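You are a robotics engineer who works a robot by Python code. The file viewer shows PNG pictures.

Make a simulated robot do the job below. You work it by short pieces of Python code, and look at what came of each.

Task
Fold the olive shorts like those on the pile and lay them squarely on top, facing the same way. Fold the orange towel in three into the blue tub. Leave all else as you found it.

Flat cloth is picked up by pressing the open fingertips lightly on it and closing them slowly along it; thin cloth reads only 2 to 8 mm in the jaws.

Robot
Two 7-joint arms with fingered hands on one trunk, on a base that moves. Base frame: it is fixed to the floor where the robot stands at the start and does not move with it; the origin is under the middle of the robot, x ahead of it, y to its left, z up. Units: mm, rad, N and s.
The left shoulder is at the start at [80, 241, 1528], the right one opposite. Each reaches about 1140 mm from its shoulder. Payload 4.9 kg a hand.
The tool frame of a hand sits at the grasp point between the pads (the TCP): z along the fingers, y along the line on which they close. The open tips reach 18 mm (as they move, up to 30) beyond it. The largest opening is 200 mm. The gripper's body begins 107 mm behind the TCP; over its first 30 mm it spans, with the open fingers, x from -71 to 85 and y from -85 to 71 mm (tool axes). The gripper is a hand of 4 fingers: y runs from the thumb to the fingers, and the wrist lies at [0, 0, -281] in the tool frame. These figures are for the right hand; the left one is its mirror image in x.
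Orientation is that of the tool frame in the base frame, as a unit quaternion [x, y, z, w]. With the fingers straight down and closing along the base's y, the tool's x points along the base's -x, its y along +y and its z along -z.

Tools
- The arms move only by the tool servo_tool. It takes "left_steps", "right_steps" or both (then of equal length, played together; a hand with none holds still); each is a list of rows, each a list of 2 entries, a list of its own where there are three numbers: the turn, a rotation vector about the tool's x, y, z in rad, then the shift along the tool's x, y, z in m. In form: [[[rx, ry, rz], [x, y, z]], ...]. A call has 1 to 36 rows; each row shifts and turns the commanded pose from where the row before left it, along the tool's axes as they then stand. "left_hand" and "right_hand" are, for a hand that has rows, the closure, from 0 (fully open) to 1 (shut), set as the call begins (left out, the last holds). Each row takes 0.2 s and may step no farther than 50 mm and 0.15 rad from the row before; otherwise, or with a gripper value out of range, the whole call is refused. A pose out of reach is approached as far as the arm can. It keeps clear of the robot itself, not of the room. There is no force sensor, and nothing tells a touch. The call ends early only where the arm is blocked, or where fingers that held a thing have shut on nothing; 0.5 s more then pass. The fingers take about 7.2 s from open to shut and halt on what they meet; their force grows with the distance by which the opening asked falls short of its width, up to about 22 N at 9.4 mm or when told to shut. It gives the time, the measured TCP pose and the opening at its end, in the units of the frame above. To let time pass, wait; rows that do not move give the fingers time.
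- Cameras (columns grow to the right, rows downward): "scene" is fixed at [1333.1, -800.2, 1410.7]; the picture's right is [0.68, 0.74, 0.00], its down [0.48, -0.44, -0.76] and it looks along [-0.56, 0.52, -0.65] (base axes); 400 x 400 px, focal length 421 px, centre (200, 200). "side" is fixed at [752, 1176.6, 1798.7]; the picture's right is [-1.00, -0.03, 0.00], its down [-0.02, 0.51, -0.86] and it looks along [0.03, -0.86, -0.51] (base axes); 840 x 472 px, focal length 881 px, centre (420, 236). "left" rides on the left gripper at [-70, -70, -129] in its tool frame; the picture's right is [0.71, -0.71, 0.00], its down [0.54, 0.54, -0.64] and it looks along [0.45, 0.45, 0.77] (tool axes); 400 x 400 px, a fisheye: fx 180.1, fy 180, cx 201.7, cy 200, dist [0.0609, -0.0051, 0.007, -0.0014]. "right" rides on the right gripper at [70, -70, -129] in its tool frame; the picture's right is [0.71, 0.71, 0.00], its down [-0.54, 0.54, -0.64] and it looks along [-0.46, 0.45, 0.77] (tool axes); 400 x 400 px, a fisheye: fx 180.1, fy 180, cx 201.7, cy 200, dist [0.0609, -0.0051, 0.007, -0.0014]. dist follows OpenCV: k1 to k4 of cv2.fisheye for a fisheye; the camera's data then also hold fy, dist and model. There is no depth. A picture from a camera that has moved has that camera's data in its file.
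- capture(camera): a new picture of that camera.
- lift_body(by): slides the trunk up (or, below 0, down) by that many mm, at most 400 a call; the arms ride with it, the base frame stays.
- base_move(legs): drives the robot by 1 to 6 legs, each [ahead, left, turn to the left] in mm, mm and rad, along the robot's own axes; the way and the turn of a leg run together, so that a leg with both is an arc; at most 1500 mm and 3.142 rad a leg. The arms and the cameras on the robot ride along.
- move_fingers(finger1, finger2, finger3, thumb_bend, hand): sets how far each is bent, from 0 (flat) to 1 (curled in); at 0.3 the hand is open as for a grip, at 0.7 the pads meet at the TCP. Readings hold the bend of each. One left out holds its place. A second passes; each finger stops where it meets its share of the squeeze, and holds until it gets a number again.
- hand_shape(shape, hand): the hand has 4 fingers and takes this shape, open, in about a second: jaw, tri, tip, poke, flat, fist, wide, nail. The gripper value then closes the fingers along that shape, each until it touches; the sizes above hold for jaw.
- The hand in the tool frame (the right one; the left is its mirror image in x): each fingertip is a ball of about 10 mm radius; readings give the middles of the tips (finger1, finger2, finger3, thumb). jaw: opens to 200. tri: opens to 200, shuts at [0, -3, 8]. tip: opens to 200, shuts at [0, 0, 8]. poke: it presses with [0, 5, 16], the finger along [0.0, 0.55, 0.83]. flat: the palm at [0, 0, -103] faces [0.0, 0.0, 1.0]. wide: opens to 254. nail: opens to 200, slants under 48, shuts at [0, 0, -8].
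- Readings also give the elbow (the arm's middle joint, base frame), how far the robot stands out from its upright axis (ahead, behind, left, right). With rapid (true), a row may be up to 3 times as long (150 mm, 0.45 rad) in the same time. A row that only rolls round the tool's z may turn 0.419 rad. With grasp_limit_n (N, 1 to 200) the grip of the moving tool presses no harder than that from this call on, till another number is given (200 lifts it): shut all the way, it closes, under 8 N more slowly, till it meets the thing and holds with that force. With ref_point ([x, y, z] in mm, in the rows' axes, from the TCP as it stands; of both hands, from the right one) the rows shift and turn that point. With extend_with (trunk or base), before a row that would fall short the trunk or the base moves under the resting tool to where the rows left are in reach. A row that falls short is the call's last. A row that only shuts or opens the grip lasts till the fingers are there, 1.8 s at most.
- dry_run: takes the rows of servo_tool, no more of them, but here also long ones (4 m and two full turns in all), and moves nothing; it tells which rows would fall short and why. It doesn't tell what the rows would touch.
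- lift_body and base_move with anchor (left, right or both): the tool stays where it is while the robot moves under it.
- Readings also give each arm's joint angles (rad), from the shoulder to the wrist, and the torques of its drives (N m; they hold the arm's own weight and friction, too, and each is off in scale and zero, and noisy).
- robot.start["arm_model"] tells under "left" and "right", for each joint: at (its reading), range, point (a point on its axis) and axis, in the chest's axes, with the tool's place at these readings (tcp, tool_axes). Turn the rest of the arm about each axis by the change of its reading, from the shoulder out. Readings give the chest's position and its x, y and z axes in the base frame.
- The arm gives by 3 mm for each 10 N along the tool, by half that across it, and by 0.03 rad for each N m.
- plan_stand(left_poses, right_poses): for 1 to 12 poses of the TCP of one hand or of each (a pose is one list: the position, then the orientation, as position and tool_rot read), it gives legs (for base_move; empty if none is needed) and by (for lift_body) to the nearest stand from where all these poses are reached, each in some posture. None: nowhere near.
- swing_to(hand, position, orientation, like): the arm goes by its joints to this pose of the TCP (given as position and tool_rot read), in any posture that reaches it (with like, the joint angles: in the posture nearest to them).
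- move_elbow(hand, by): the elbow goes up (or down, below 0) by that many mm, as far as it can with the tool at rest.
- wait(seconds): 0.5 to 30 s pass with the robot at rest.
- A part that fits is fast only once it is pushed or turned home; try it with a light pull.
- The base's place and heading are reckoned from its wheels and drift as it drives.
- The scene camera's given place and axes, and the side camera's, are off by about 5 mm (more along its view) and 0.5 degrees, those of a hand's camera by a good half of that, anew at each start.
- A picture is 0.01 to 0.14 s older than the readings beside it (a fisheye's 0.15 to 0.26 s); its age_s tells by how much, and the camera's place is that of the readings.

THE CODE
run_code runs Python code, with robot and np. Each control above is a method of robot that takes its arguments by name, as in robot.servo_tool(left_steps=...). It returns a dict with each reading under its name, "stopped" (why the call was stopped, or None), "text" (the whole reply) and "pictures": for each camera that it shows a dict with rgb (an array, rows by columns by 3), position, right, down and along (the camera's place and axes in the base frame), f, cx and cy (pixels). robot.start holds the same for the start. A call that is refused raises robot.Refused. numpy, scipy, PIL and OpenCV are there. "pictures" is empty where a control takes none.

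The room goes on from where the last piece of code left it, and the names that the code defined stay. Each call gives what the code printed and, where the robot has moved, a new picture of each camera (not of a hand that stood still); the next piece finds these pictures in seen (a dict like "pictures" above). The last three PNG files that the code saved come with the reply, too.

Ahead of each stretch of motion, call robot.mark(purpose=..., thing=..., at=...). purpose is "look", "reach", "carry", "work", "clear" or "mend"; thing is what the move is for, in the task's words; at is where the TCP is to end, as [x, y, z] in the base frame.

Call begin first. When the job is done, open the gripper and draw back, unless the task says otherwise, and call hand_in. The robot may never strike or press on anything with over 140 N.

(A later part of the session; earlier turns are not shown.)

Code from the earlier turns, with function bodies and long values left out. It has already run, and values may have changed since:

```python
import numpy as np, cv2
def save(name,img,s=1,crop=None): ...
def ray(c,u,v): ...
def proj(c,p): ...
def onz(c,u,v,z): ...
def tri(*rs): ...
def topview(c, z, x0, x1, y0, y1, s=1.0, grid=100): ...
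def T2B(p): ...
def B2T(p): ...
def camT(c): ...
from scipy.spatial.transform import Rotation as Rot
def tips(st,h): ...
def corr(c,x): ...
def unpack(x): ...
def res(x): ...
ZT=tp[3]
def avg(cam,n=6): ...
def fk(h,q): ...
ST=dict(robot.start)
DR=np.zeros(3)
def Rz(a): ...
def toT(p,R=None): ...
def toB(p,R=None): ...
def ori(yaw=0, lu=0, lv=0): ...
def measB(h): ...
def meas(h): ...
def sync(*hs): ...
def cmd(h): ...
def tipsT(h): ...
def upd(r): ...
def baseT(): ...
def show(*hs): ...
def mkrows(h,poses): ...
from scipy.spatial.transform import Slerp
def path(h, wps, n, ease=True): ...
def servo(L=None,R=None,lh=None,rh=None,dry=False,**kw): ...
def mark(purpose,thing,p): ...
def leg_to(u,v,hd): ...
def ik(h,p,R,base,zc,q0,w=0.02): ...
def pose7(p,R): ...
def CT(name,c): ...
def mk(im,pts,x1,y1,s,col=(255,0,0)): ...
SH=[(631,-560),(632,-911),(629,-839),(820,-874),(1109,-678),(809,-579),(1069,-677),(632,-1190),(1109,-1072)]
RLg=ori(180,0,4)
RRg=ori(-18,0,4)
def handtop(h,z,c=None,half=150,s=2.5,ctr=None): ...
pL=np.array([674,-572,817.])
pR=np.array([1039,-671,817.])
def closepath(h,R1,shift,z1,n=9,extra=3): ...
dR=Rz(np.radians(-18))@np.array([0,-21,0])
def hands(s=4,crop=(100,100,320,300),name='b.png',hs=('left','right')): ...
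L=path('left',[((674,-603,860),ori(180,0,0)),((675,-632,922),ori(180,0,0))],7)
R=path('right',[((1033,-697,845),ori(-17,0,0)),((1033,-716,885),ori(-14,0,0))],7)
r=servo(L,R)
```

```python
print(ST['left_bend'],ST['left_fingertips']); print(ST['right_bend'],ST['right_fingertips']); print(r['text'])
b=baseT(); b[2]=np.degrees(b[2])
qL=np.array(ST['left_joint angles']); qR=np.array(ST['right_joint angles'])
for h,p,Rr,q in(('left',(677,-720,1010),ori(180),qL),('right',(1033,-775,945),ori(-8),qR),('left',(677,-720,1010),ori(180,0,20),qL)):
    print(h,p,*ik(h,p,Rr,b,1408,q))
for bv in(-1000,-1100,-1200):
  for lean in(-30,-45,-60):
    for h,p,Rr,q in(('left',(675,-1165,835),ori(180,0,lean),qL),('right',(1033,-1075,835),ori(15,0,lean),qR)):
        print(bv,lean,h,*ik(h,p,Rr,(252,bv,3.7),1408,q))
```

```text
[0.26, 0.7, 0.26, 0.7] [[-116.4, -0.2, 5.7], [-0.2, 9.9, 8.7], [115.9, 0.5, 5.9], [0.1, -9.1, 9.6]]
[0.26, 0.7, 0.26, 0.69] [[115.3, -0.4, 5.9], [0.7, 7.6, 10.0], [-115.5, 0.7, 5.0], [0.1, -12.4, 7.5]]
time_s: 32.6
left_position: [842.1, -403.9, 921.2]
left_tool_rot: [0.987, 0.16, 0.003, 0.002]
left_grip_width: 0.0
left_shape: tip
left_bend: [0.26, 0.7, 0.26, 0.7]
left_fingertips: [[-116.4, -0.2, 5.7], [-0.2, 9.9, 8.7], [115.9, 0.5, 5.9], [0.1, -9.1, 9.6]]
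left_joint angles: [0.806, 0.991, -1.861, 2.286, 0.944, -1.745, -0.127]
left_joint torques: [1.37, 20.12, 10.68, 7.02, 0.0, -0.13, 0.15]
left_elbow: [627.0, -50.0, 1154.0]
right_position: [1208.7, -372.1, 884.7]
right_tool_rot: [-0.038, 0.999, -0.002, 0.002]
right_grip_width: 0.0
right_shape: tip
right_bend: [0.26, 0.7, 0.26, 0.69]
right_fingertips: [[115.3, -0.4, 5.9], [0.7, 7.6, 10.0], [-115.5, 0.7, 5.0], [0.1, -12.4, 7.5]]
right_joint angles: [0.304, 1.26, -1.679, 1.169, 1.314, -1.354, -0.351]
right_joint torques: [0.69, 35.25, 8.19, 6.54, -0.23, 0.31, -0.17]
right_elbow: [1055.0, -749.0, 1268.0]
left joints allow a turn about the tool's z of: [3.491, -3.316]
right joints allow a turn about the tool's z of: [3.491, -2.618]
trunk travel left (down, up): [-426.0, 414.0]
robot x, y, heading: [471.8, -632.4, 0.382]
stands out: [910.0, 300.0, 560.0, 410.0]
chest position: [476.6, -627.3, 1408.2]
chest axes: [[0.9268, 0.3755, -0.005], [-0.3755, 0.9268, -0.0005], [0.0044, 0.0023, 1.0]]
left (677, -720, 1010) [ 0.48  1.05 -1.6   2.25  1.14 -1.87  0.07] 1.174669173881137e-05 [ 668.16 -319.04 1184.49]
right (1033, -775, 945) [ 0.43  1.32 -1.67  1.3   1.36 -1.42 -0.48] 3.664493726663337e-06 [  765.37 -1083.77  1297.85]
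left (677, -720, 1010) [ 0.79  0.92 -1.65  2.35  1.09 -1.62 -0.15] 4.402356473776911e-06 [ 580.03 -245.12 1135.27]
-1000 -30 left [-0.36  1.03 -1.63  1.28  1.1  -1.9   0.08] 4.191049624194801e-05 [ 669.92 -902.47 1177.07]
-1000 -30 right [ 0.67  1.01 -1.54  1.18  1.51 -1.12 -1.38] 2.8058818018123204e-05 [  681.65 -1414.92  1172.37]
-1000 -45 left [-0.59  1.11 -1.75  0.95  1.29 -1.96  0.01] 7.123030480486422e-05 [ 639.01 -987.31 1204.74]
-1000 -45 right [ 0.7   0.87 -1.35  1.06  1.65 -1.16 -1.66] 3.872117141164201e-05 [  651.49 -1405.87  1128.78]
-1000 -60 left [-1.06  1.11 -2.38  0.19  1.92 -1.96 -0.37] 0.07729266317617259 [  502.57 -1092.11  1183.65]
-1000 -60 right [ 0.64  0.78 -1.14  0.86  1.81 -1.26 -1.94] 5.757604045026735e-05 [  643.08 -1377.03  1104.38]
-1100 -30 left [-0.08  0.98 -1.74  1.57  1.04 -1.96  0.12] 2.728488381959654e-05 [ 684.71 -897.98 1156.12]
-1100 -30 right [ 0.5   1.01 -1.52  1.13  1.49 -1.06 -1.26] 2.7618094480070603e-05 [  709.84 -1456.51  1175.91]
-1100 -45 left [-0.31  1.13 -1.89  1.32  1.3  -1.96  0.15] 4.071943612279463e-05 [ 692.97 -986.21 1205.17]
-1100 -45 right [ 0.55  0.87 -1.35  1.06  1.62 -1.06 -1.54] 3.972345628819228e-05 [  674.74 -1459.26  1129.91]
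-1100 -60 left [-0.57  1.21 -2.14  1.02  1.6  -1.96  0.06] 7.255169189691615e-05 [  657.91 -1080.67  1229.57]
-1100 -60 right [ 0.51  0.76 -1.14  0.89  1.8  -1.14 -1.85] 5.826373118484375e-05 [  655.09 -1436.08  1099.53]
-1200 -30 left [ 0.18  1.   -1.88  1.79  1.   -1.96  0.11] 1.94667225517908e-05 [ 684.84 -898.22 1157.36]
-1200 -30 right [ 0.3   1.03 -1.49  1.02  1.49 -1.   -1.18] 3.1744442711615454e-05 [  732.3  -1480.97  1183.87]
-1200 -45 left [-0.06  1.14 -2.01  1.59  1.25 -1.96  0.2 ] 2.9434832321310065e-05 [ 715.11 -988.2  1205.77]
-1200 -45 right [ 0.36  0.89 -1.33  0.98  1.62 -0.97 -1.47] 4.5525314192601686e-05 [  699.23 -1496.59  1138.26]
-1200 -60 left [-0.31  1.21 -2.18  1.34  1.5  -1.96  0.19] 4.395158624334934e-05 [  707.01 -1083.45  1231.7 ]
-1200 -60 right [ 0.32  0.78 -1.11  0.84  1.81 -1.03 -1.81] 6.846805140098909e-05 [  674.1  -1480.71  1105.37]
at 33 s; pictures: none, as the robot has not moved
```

```python
mark('work','olive shorts',(1033,-900,952))
L=path('left',[((675,-735,990),ori(180,0,0)),((675,-905,1018),ori(180,0,-3))],12)
R=path('right',[((1033,-790,938),ori(-7,0,0)),((1033,-900,952),ori(2,0,-6))],12)
d=servo(L,R,dry=True)
if 'every row is in reach' in d['text']:
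    r=servo(L,R); show()
    save('c.png',robot.capture(camera='side')['pictures']['side']['rgb'],3,(120,40,560,330))
```

```text
every row is in reach
left fingertips at the last pose, as now bent (base frame): [[817.0, -698.0, 1011.0], [930.0, -671.0, 1008.0], [1037.0, -626.0, 1012.0], [924.0, -653.0, 1009.0]]
right fingertips at the last pose, as now bent (base frame): [[1158.0, -585.0, 945.0], [1263.0, -539.0, 942.0], [1375.0, -505.0, 946.0], [1270.0, -556.0, 942.0]]
left T [ 674.95 -904.99 1017.7 ] err [-0.05  0.01 -0.3 ] rot err 0.003 open 0.0 q [-0.026, 1.269, -1.578, 1.902, 1.292, -1.71, 0.276] elbow [ 742.54 -509.73 1275.  ]
   tips(tool) [-0.2, 9.9, 8.7] [0.1, -9.1, 9.6] tipsT [ 674.73 -914.43 1008.51] [ 675.06 -895.41 1008.57] tq [0.25, 30.06, 15.07, 2.92, 0.1, -0.18, 0.17]
right T [1033.88 -901.49  951.5 ] err [ 0.88 -1.49 -0.5 ] rot err 0.003 open 0.0 q [0.717, 1.319, -1.658, 1.431, 1.403, -1.377, -0.812] elbow [  716.01 -1195.75  1293.  ]
   tips(tool) [0.0, 6.4, 9.7] [0.1, -12.4, 7.5] tipsT [1033.63 -894.13  942.51] [1034.23 -913.05  942.76] tq [0.77, 32.09, 9.29, 7.58, 0.02, 0.38, -0.2]
t 36.6 base [ 251.74 -734.1 ] 3.69 deg chest z 1407.8
at 37 s; pictures: scene, right, left, side, c.png
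```

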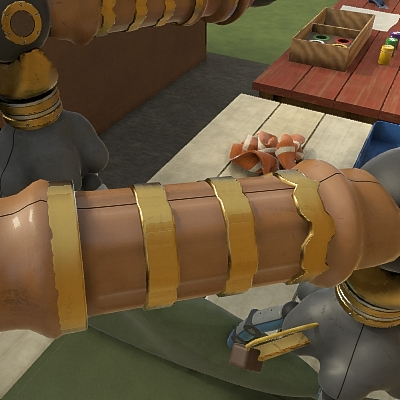

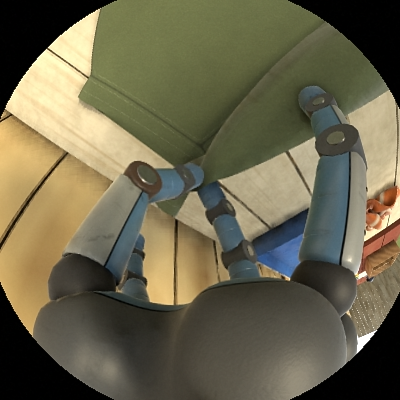

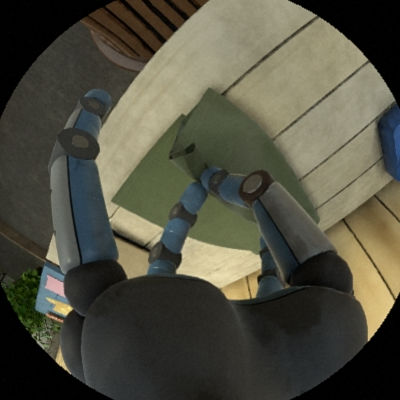

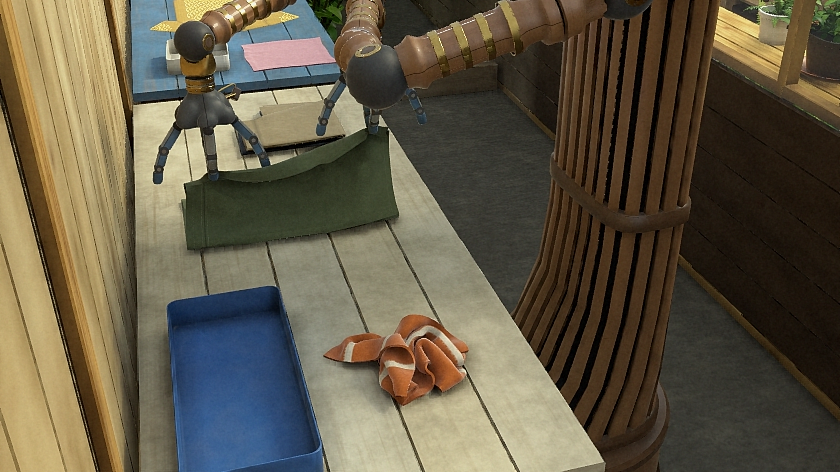

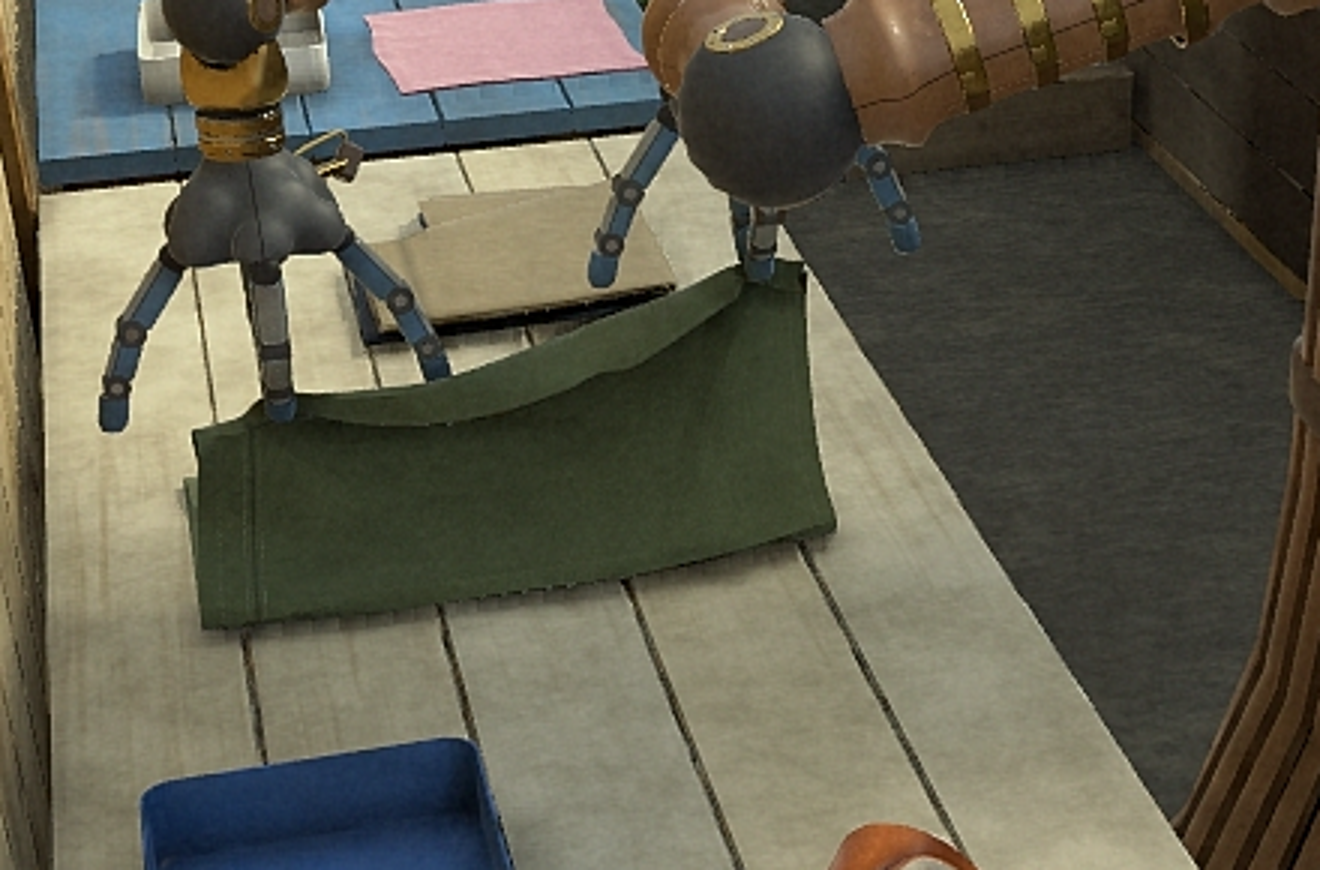

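```python
Vap={k:dict(v) for k,v in seen.items()}
before=topview(CT('right',Vap['right']),ZT+6,550,1200,-1400,-750,1.3,50)
mark('work','olive shorts',(1033,-901,952))
r=upd(robot.base_move(legs=[leg_to(256,-1080,3.69)],anchor='both')); sync(); show()
c=robot.capture(camera='right')['pictures']['right']
after=topview(CT('right',c),ZT+6,550,1200,-1400,-750,1.3,50)
save('a.png',np.hstack([mk(before,SH,1200,-750,1.3),mk(after,SH,1200,-750,1.3)]))
```

```text
left T [ 673.57 -917.48 1017.9 ] err [0. 0. 0.] rot err 0.000 open 0.0 q [0.867, 1.326, -1.784, 2.44, 1.244, -1.674, -0.052] elbow [ 608.83 -522.62 1292.  ]
   tips(tool) [-0.2, 9.9, 8.7] [0.1, -9.1, 9.6] tipsT [ 673.33 -926.95 1008.73] [ 673.71 -907.93 1008.75] tq [1.29, 24.7, 11.58, 3.69, -0.04, -0.17, 0.16]
right T [1032.68 -915.41  951.4 ] err [0. 0. 0.] rot err 0.000 open 0.0 q [0.042, 1.319, -1.567, 0.995, 1.408, -1.347, -0.583] elbow [  782.44 -1275.47  1298.  ]
   tips(tool) [0.0, 6.4, 9.7] [0.3, -10.8, 8.5] tipsT [1032.47 -908.07  942.39] [1032.73 -925.3   941.85] tq [1.3, 38.37, 8.18, 7.31, -0.11, 0.44, -0.06]
t 45.2 base [  252.62 -1094.28] 3.69 deg chest z 1408.9
at 46 s; pictures: scene, right, left, side, a.png
```

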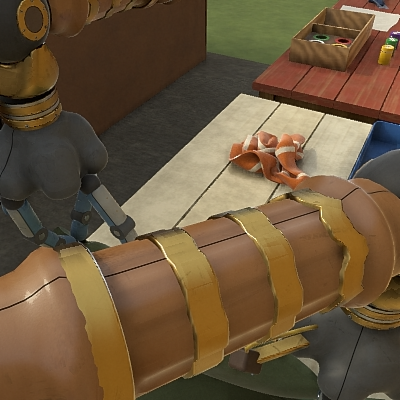

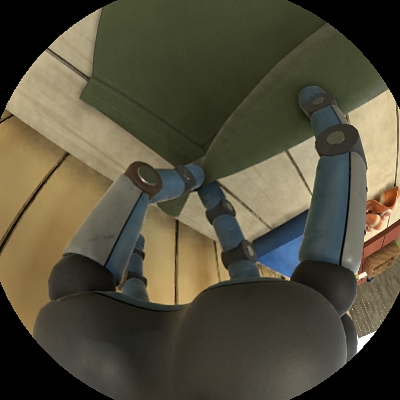

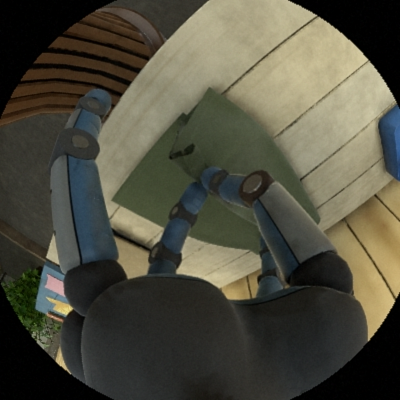

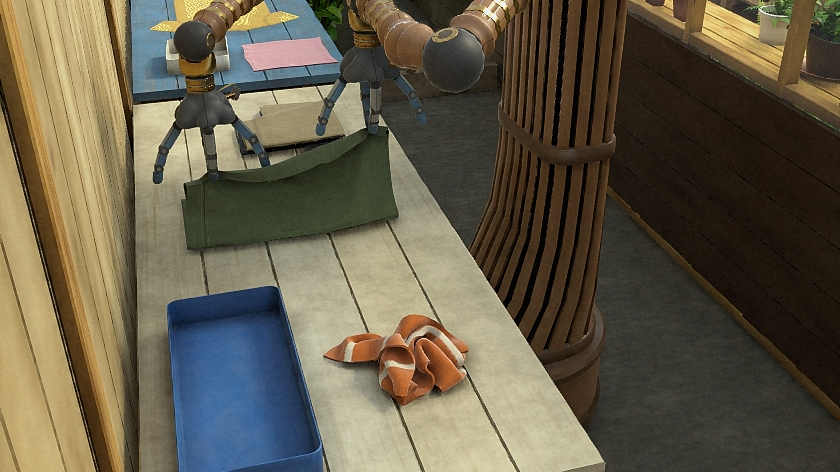

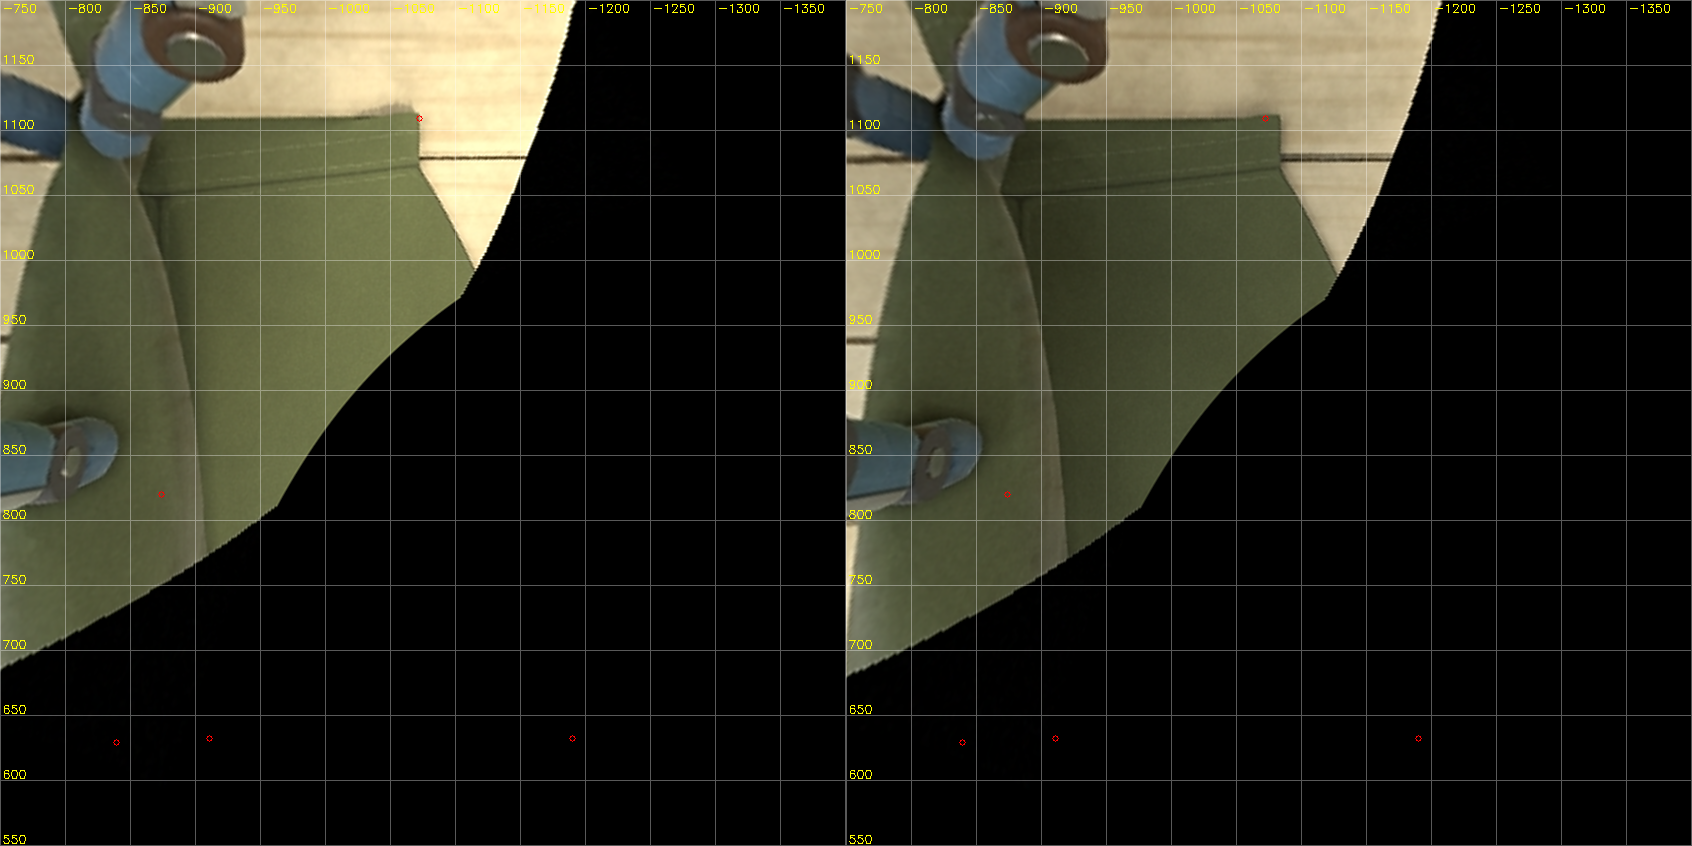

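```python
DR[:]=[2.5,26,0]
mark('work','olive shorts',(1034,-1054,840))
L=path('left',[((675,-1020,972),ori(180,0,-14)),((675,-1105,900),ori(180,0,-25)),((675,-1150,842),ori(180,0,-30))],14)
R=path('right',[((1034,-975,925),ori(8,0,-17)),((1034,-1026,880),ori(13,0,-26)),((1034,-1054,842),ori(16,0,-30))],14)
d=servo(L,R,dry=True)
if 'every row is in reach' in d['text']:
    r=servo(L,R); show()
    hands(2.2,(0,0,400,400))
    save('c.png',robot.capture(camera='side')['pictures']['side']['rgb'],4,(140,90,460,280))
```

```text
every row is in reach
left fingertips at the last pose, as now bent (base frame): [[897.0, -942.0, 836.0], [1008.0, -913.0, 829.0], [1116.0, -870.0, 837.0], [1003.0, -897.0, 838.0]]
right fingertips at the last pose, as now bent (base frame): [[1220.0, -762.0, 821.0], [1312.0, -694.0, 837.0], [1413.0, -640.0, 853.0], [1321.0, -708.0, 830.0]]
left T [  674.97 -1151.76   841.7 ] err [-0.03 -1.76 -0.3 ] rot err 0.003 open 0.0 q [-0.169, 1.246, -1.974, 1.599, 1.34, -1.707, 0.253] elbow [ 733.14 -915.2  1250.  ]
   tips(tool) [-0.2, 9.9, 8.7] [0.1, -9.1, 9.6] tipsT [  674.75 -1156.     829.22] [  675.05 -1139.09   837.92] tq [0.8, 31.76, 13.01, 3.57, 0.36, -0.9, 0.21]
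right T [ 1034.02 -1054.41   842.4 ] err [ 0.02 -0.41  0.4 ] rot err 0.004 open 0.0 q [0.527, 1.03, -1.545, 1.194, 1.473, -1.058, -1.223] elbow [  713.87 -1447.81  1179.  ]
   tips(tool) [0.0, 6.4, 9.7] [0.3, -10.8, 8.5] tipsT [ 1032.26 -1044.24   837.06] [ 1036.67 -1059.25   829.81] tq [0.75, 30.99, 7.83, 11.75, 0.34, 0.85, -0.03]
t 49.6 base [  254.12 -1082.28] 3.69 deg chest z 1408.5
at 50 s; pictures: scene, right, left, side, b.png, c.png
```

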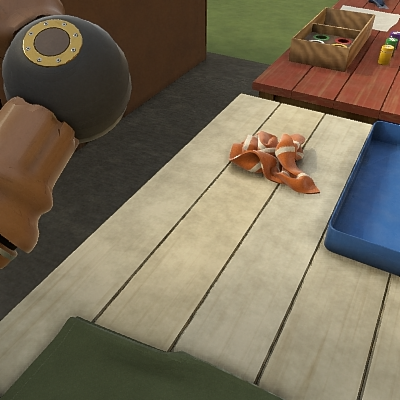

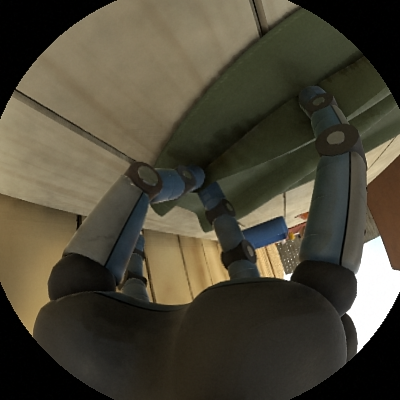

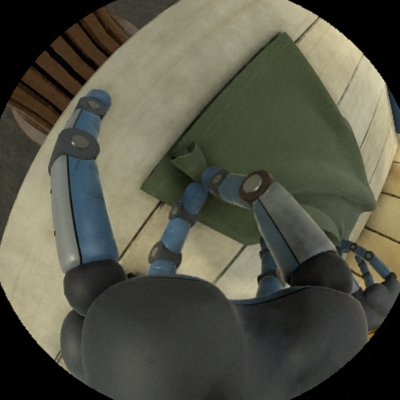

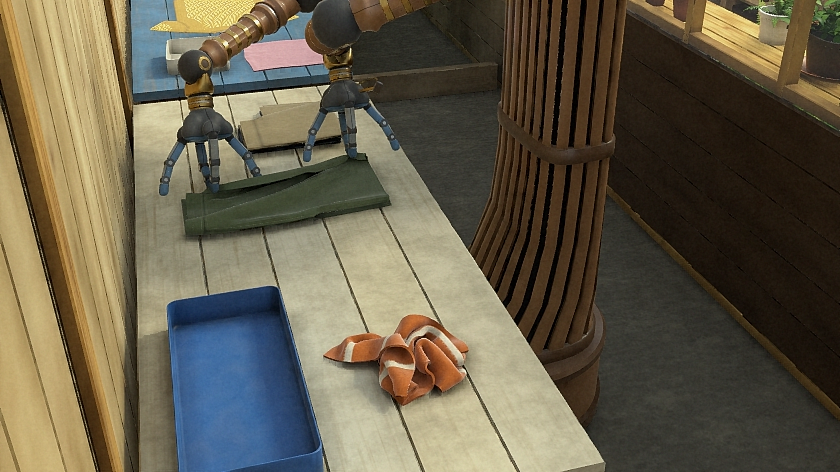

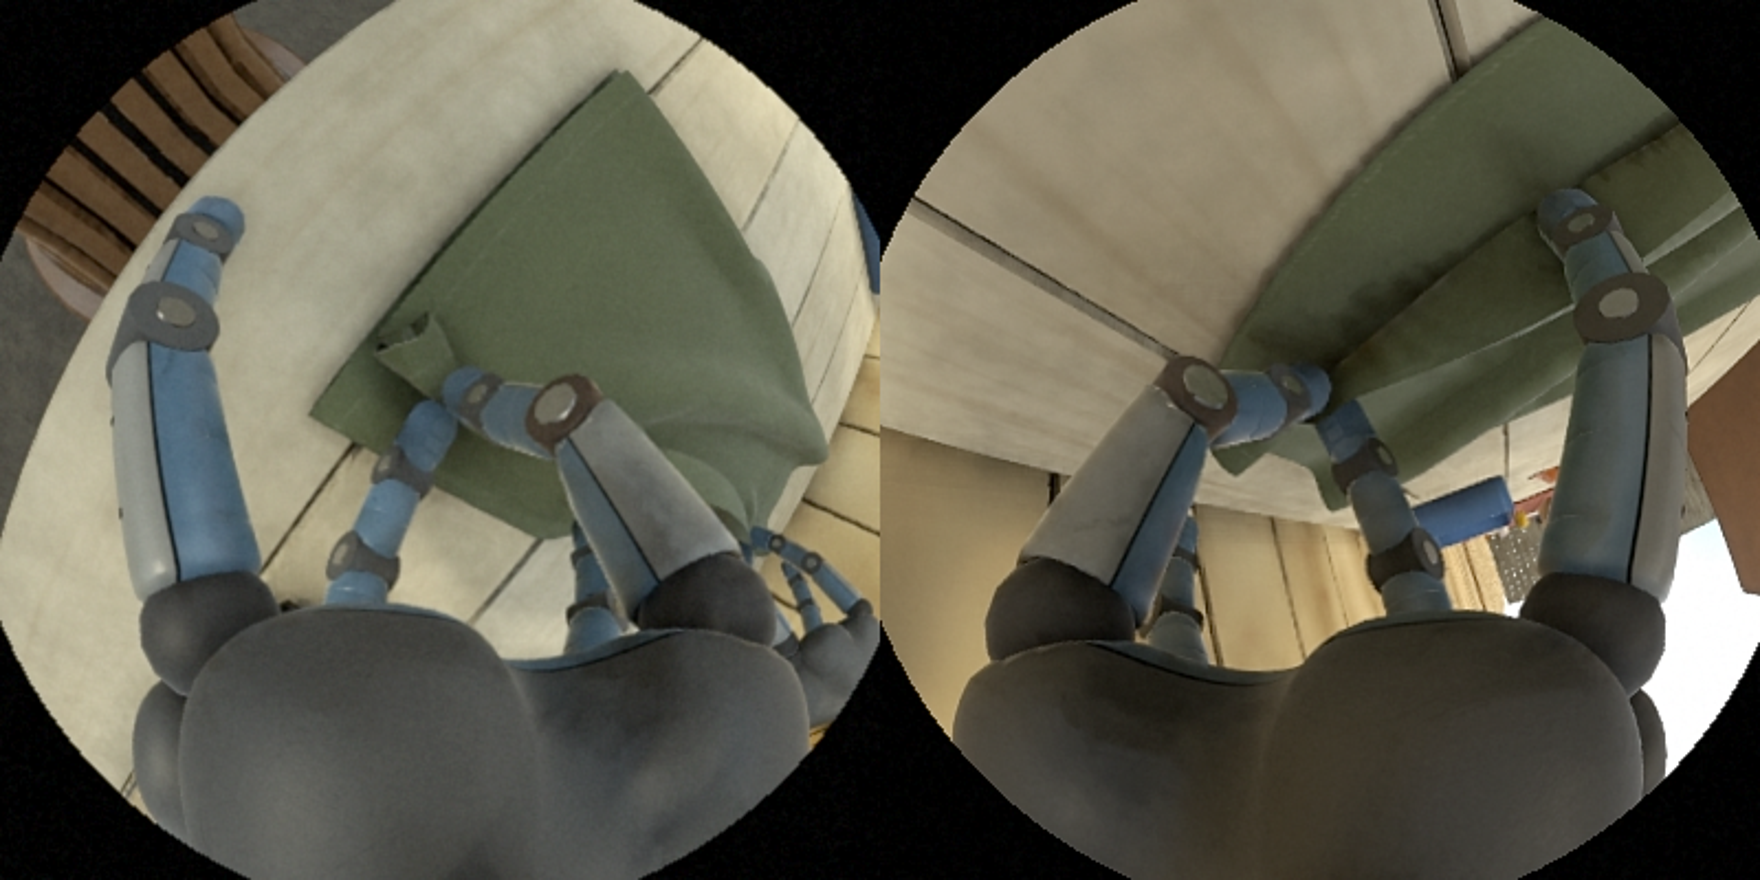

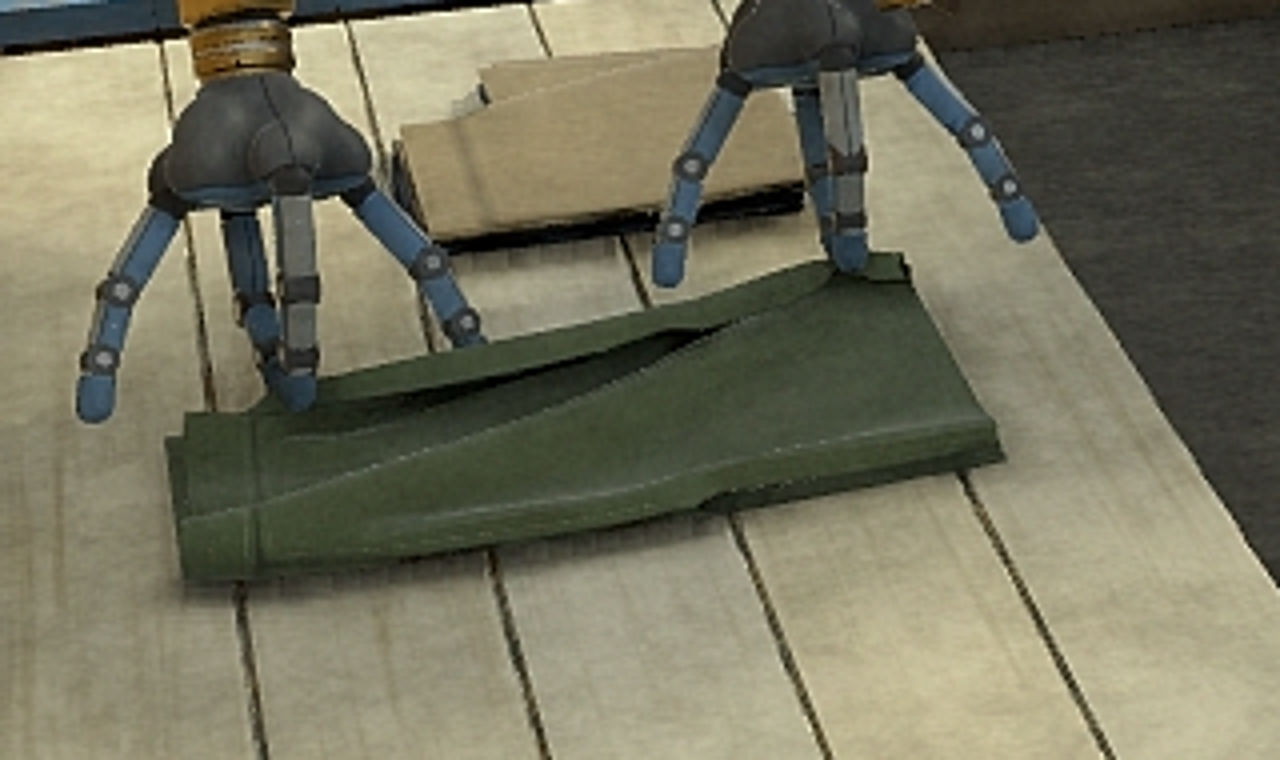

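```python
cl=robot.capture(camera='left')['pictures']['left']; cr=robot.capture(camera='right')['pictures']['right']
def gam(im,g=0.65): return (255*(im/255.)**g).astype(np.uint8)
a=mk(gam(topview(CT('left',cl),ZT+10,580,1160,-1260,-820,1.5,50)),SH,1160,-820,1.5)
b=mk(gam(topview(CT('right',cr),ZT+10,580,1160,-1260,-820,1.5,50)),SH,1160,-820,1.5)
c=mk(gam(topview(CT('scene',avg('scene',2)),ZT+10,580,1160,-1100,-820,1.5,50)),SH,1160,-820,1.5)
save('a.png',np.hstack([a,b,c]))
save('b.png',np.hstack([gam(cl['rgb'][100:280,110:310]),gam(cr['rgb'][100:280,110:310])]),4.4)
```

```text
at 50 s; pictures: a.png, b.png
```

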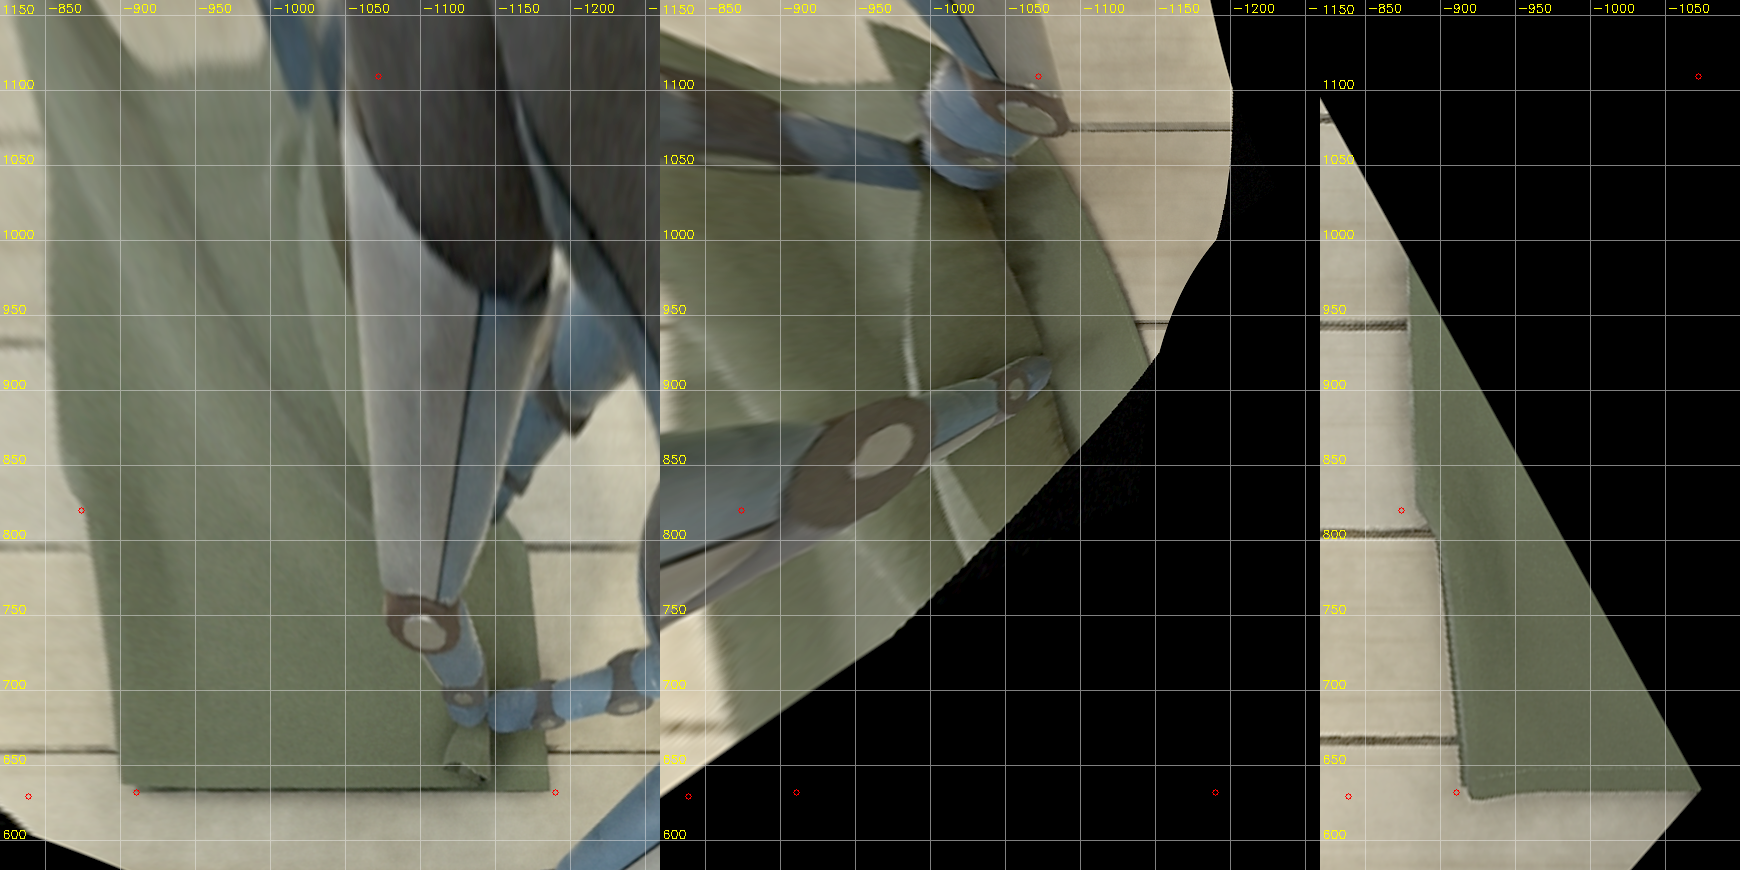

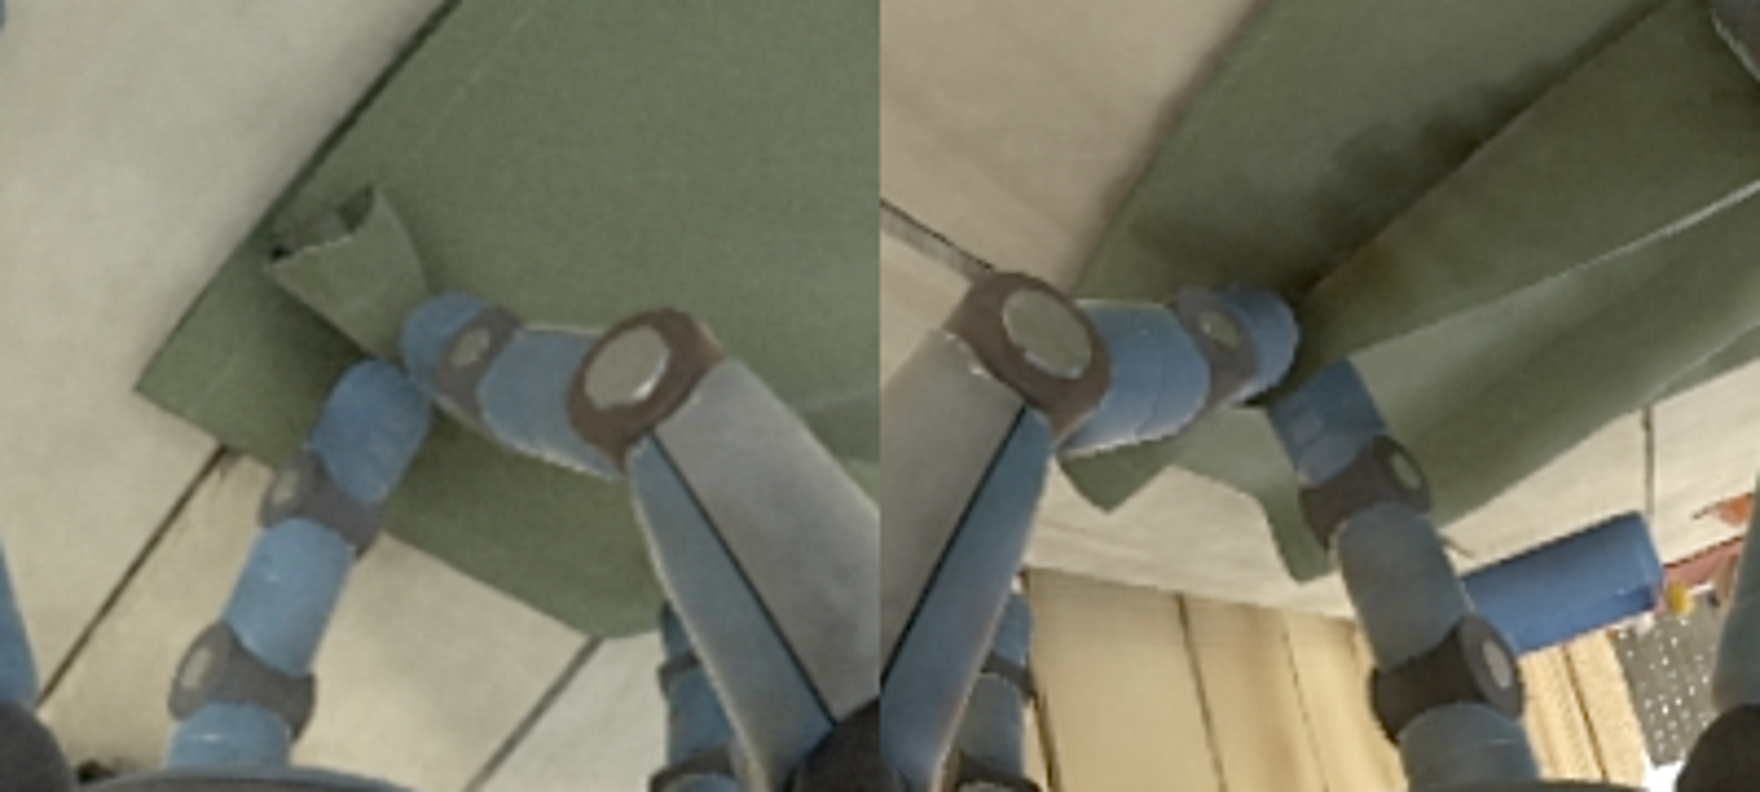

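```python
mark('clear','olive shorts',(1020,-1130,950))
def seq(h,segs):
    # segs: [(p,R,n)], straight pieces from the commanded pose
    p0,R0=cmd(h); out=[]
    for p,R,n in segs:
        p=np.asarray(p,float); sl=Slerp([0,1],Rot.from_matrix(np.array([R0,R])))
        for i in range(1,n+1): out.append((p0+(p-p0)*i/n,sl(i/n).as_matrix()))
        p0,R0=p,R
    return out
L=seq('left',[((675,-1156,842),ori(180,0,-30),3),((675,-1178,850),ori(180,0,-27),5),((678,-1195,885),ori(180,0,-17),3),((690,-1170,955),ori(180,0,0),4)])
R=seq('right',[((1035,-1060,842),ori(16,0,-30),3),((1040,-1082,850),ori(16,0,-27),5),((1040,-1102,885),ori(12,0,-17),3),((1025,-1130,955),ori(0,0,0),4)])
d=servo(L,R,dry=True)
if 'every row is in reach' in d['text']:
    r=servo(L,R,0.73,0.73); show()
    cs=hands(2.2,(0,0,400,400))
    save('c.png',gam(robot.capture(camera='side')['pictures']['side']['rgb'],0.8),4,(140,90,460,280))
    print(ST['left_bend'])
```

```text
every row is in reach
left fingertips at the last pose, as now bent (base frame): [[918.0, -959.0, 949.0], [1030.0, -933.0, 946.0], [1137.0, -887.0, 949.0], [1024.0, -915.0, 946.0]]
right fingertips at the last pose, as now bent (base frame): [[1223.0, -815.0, 949.0], [1330.0, -773.0, 945.0], [1442.0, -743.0, 949.0], [1336.0, -790.0, 947.0]]
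left T [  689.88 -1171.72   955.4 ] err [-0.12 -1.72  0.4 ] rot err 0.006 open 55.1 q [0.187, 1.335, -1.813, 2.035, 1.241, -1.464, 0.257] elbow [ 748.96 -764.61 1295.  ]
   tips(tool) [-0.2, 36.7, 7.6] [-0.6, -36.8, 8.2] tipsT [  689.53 -1208.45   947.96] [  689.45 -1134.95   947.04] tq [0.46, 27.91, 14.19, 3.21, 0.03, -0.23, 0.18]
right T [ 1024.82 -1130.12   955.3 ] err [-0.18 -0.12  0.3 ] rot err 0.006 open 55.8 q [0.483, 1.328, -1.651, 1.396, 1.344, -1.447, -0.572] elbow [  763.86 -1452.66  1298.  ]
   tips(tool) [0.1, 36.7, 7.8] [-0.3, -37.1, 7.5] tipsT [ 1024.62 -1093.39   947.67] [ 1025.16 -1167.19   947.63] tq [0.03, 32.88, 9.83, 6.97, -0.03, 0.16, -0.25]
t 53.2 base [  254.06 -1082.16] 3.69 deg chest z 1409.0
[0.0, 0.59, 0.0, 0.59]
at 53 s; pictures: scene, right, left, side, b.png, c.png
```

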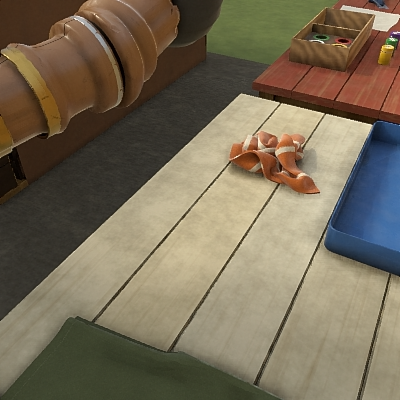

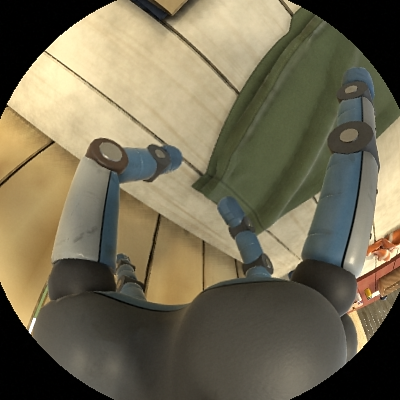

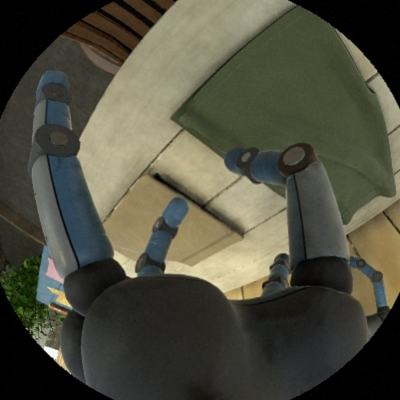

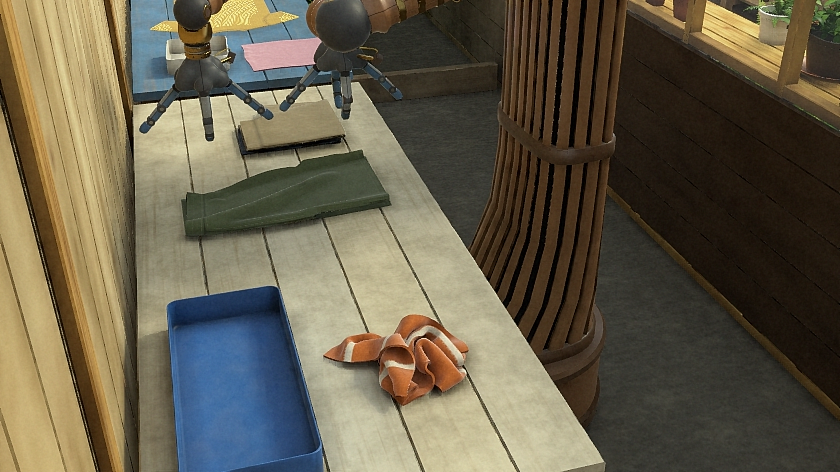

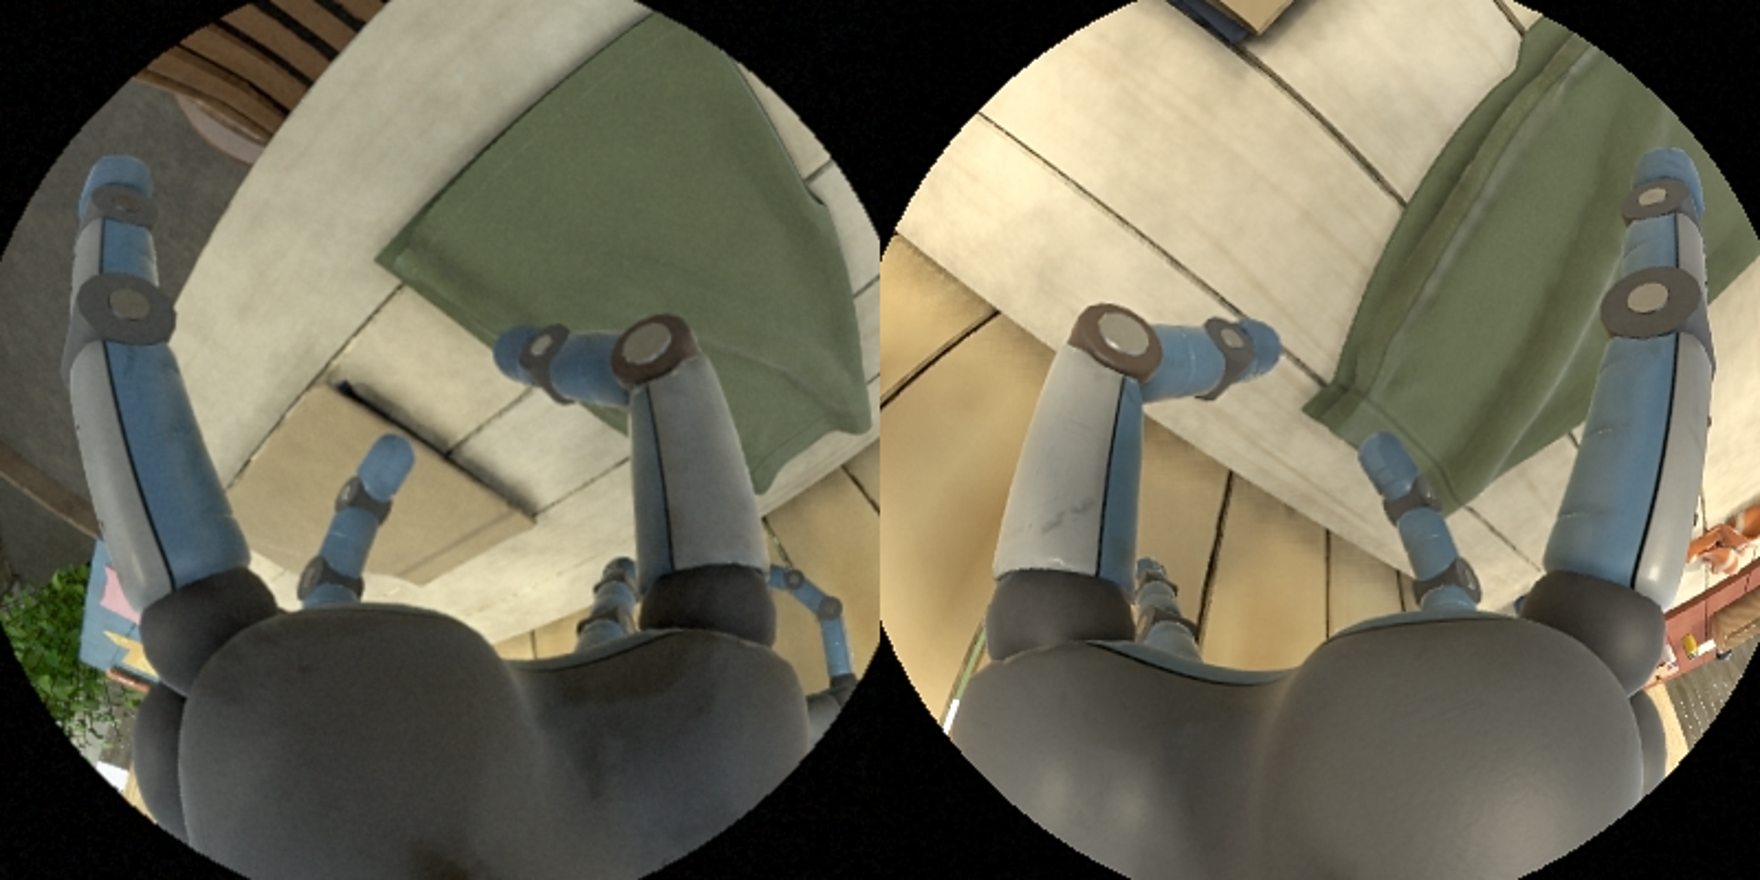

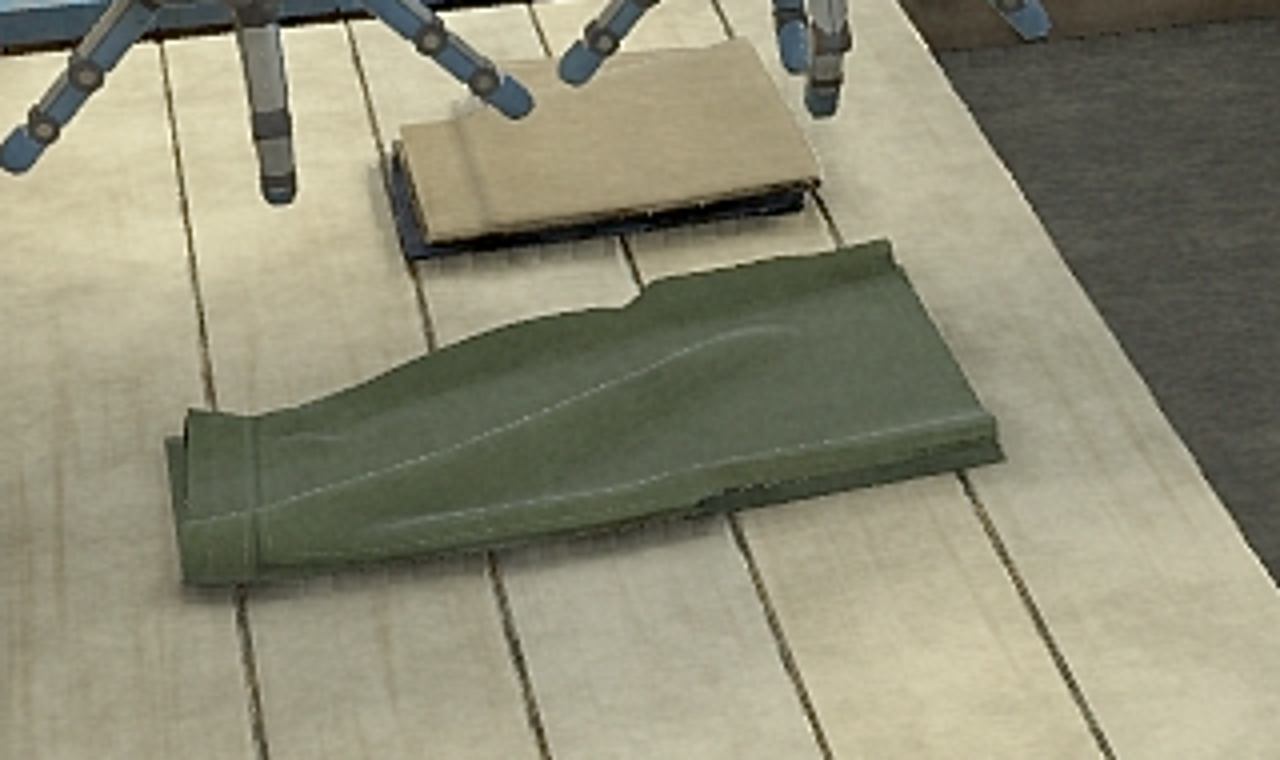

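```python
cl=avg('left',4); cr=avg('right',4); sd2=avg('side',4)
a=gam(topview(CT('left',cl),ZT+18,580,1160,-1620,-820,1.3,50),0.8)
b=gam(topview(CT('right',cr),ZT+18,580,1160,-1420,-820,1.3,50),0.8)
save('a.png',np.hstack([a,b]))
save('b.png',np.hstack([gam(cl['rgb'][150:290,80:270],0.8)]),7)
save('c.png',np.hstack([gam(cr['rgb'][0:260,130:400],0.8)]),4)
```

```text
at 53 s; pictures: a.png, b.png, c.png
```

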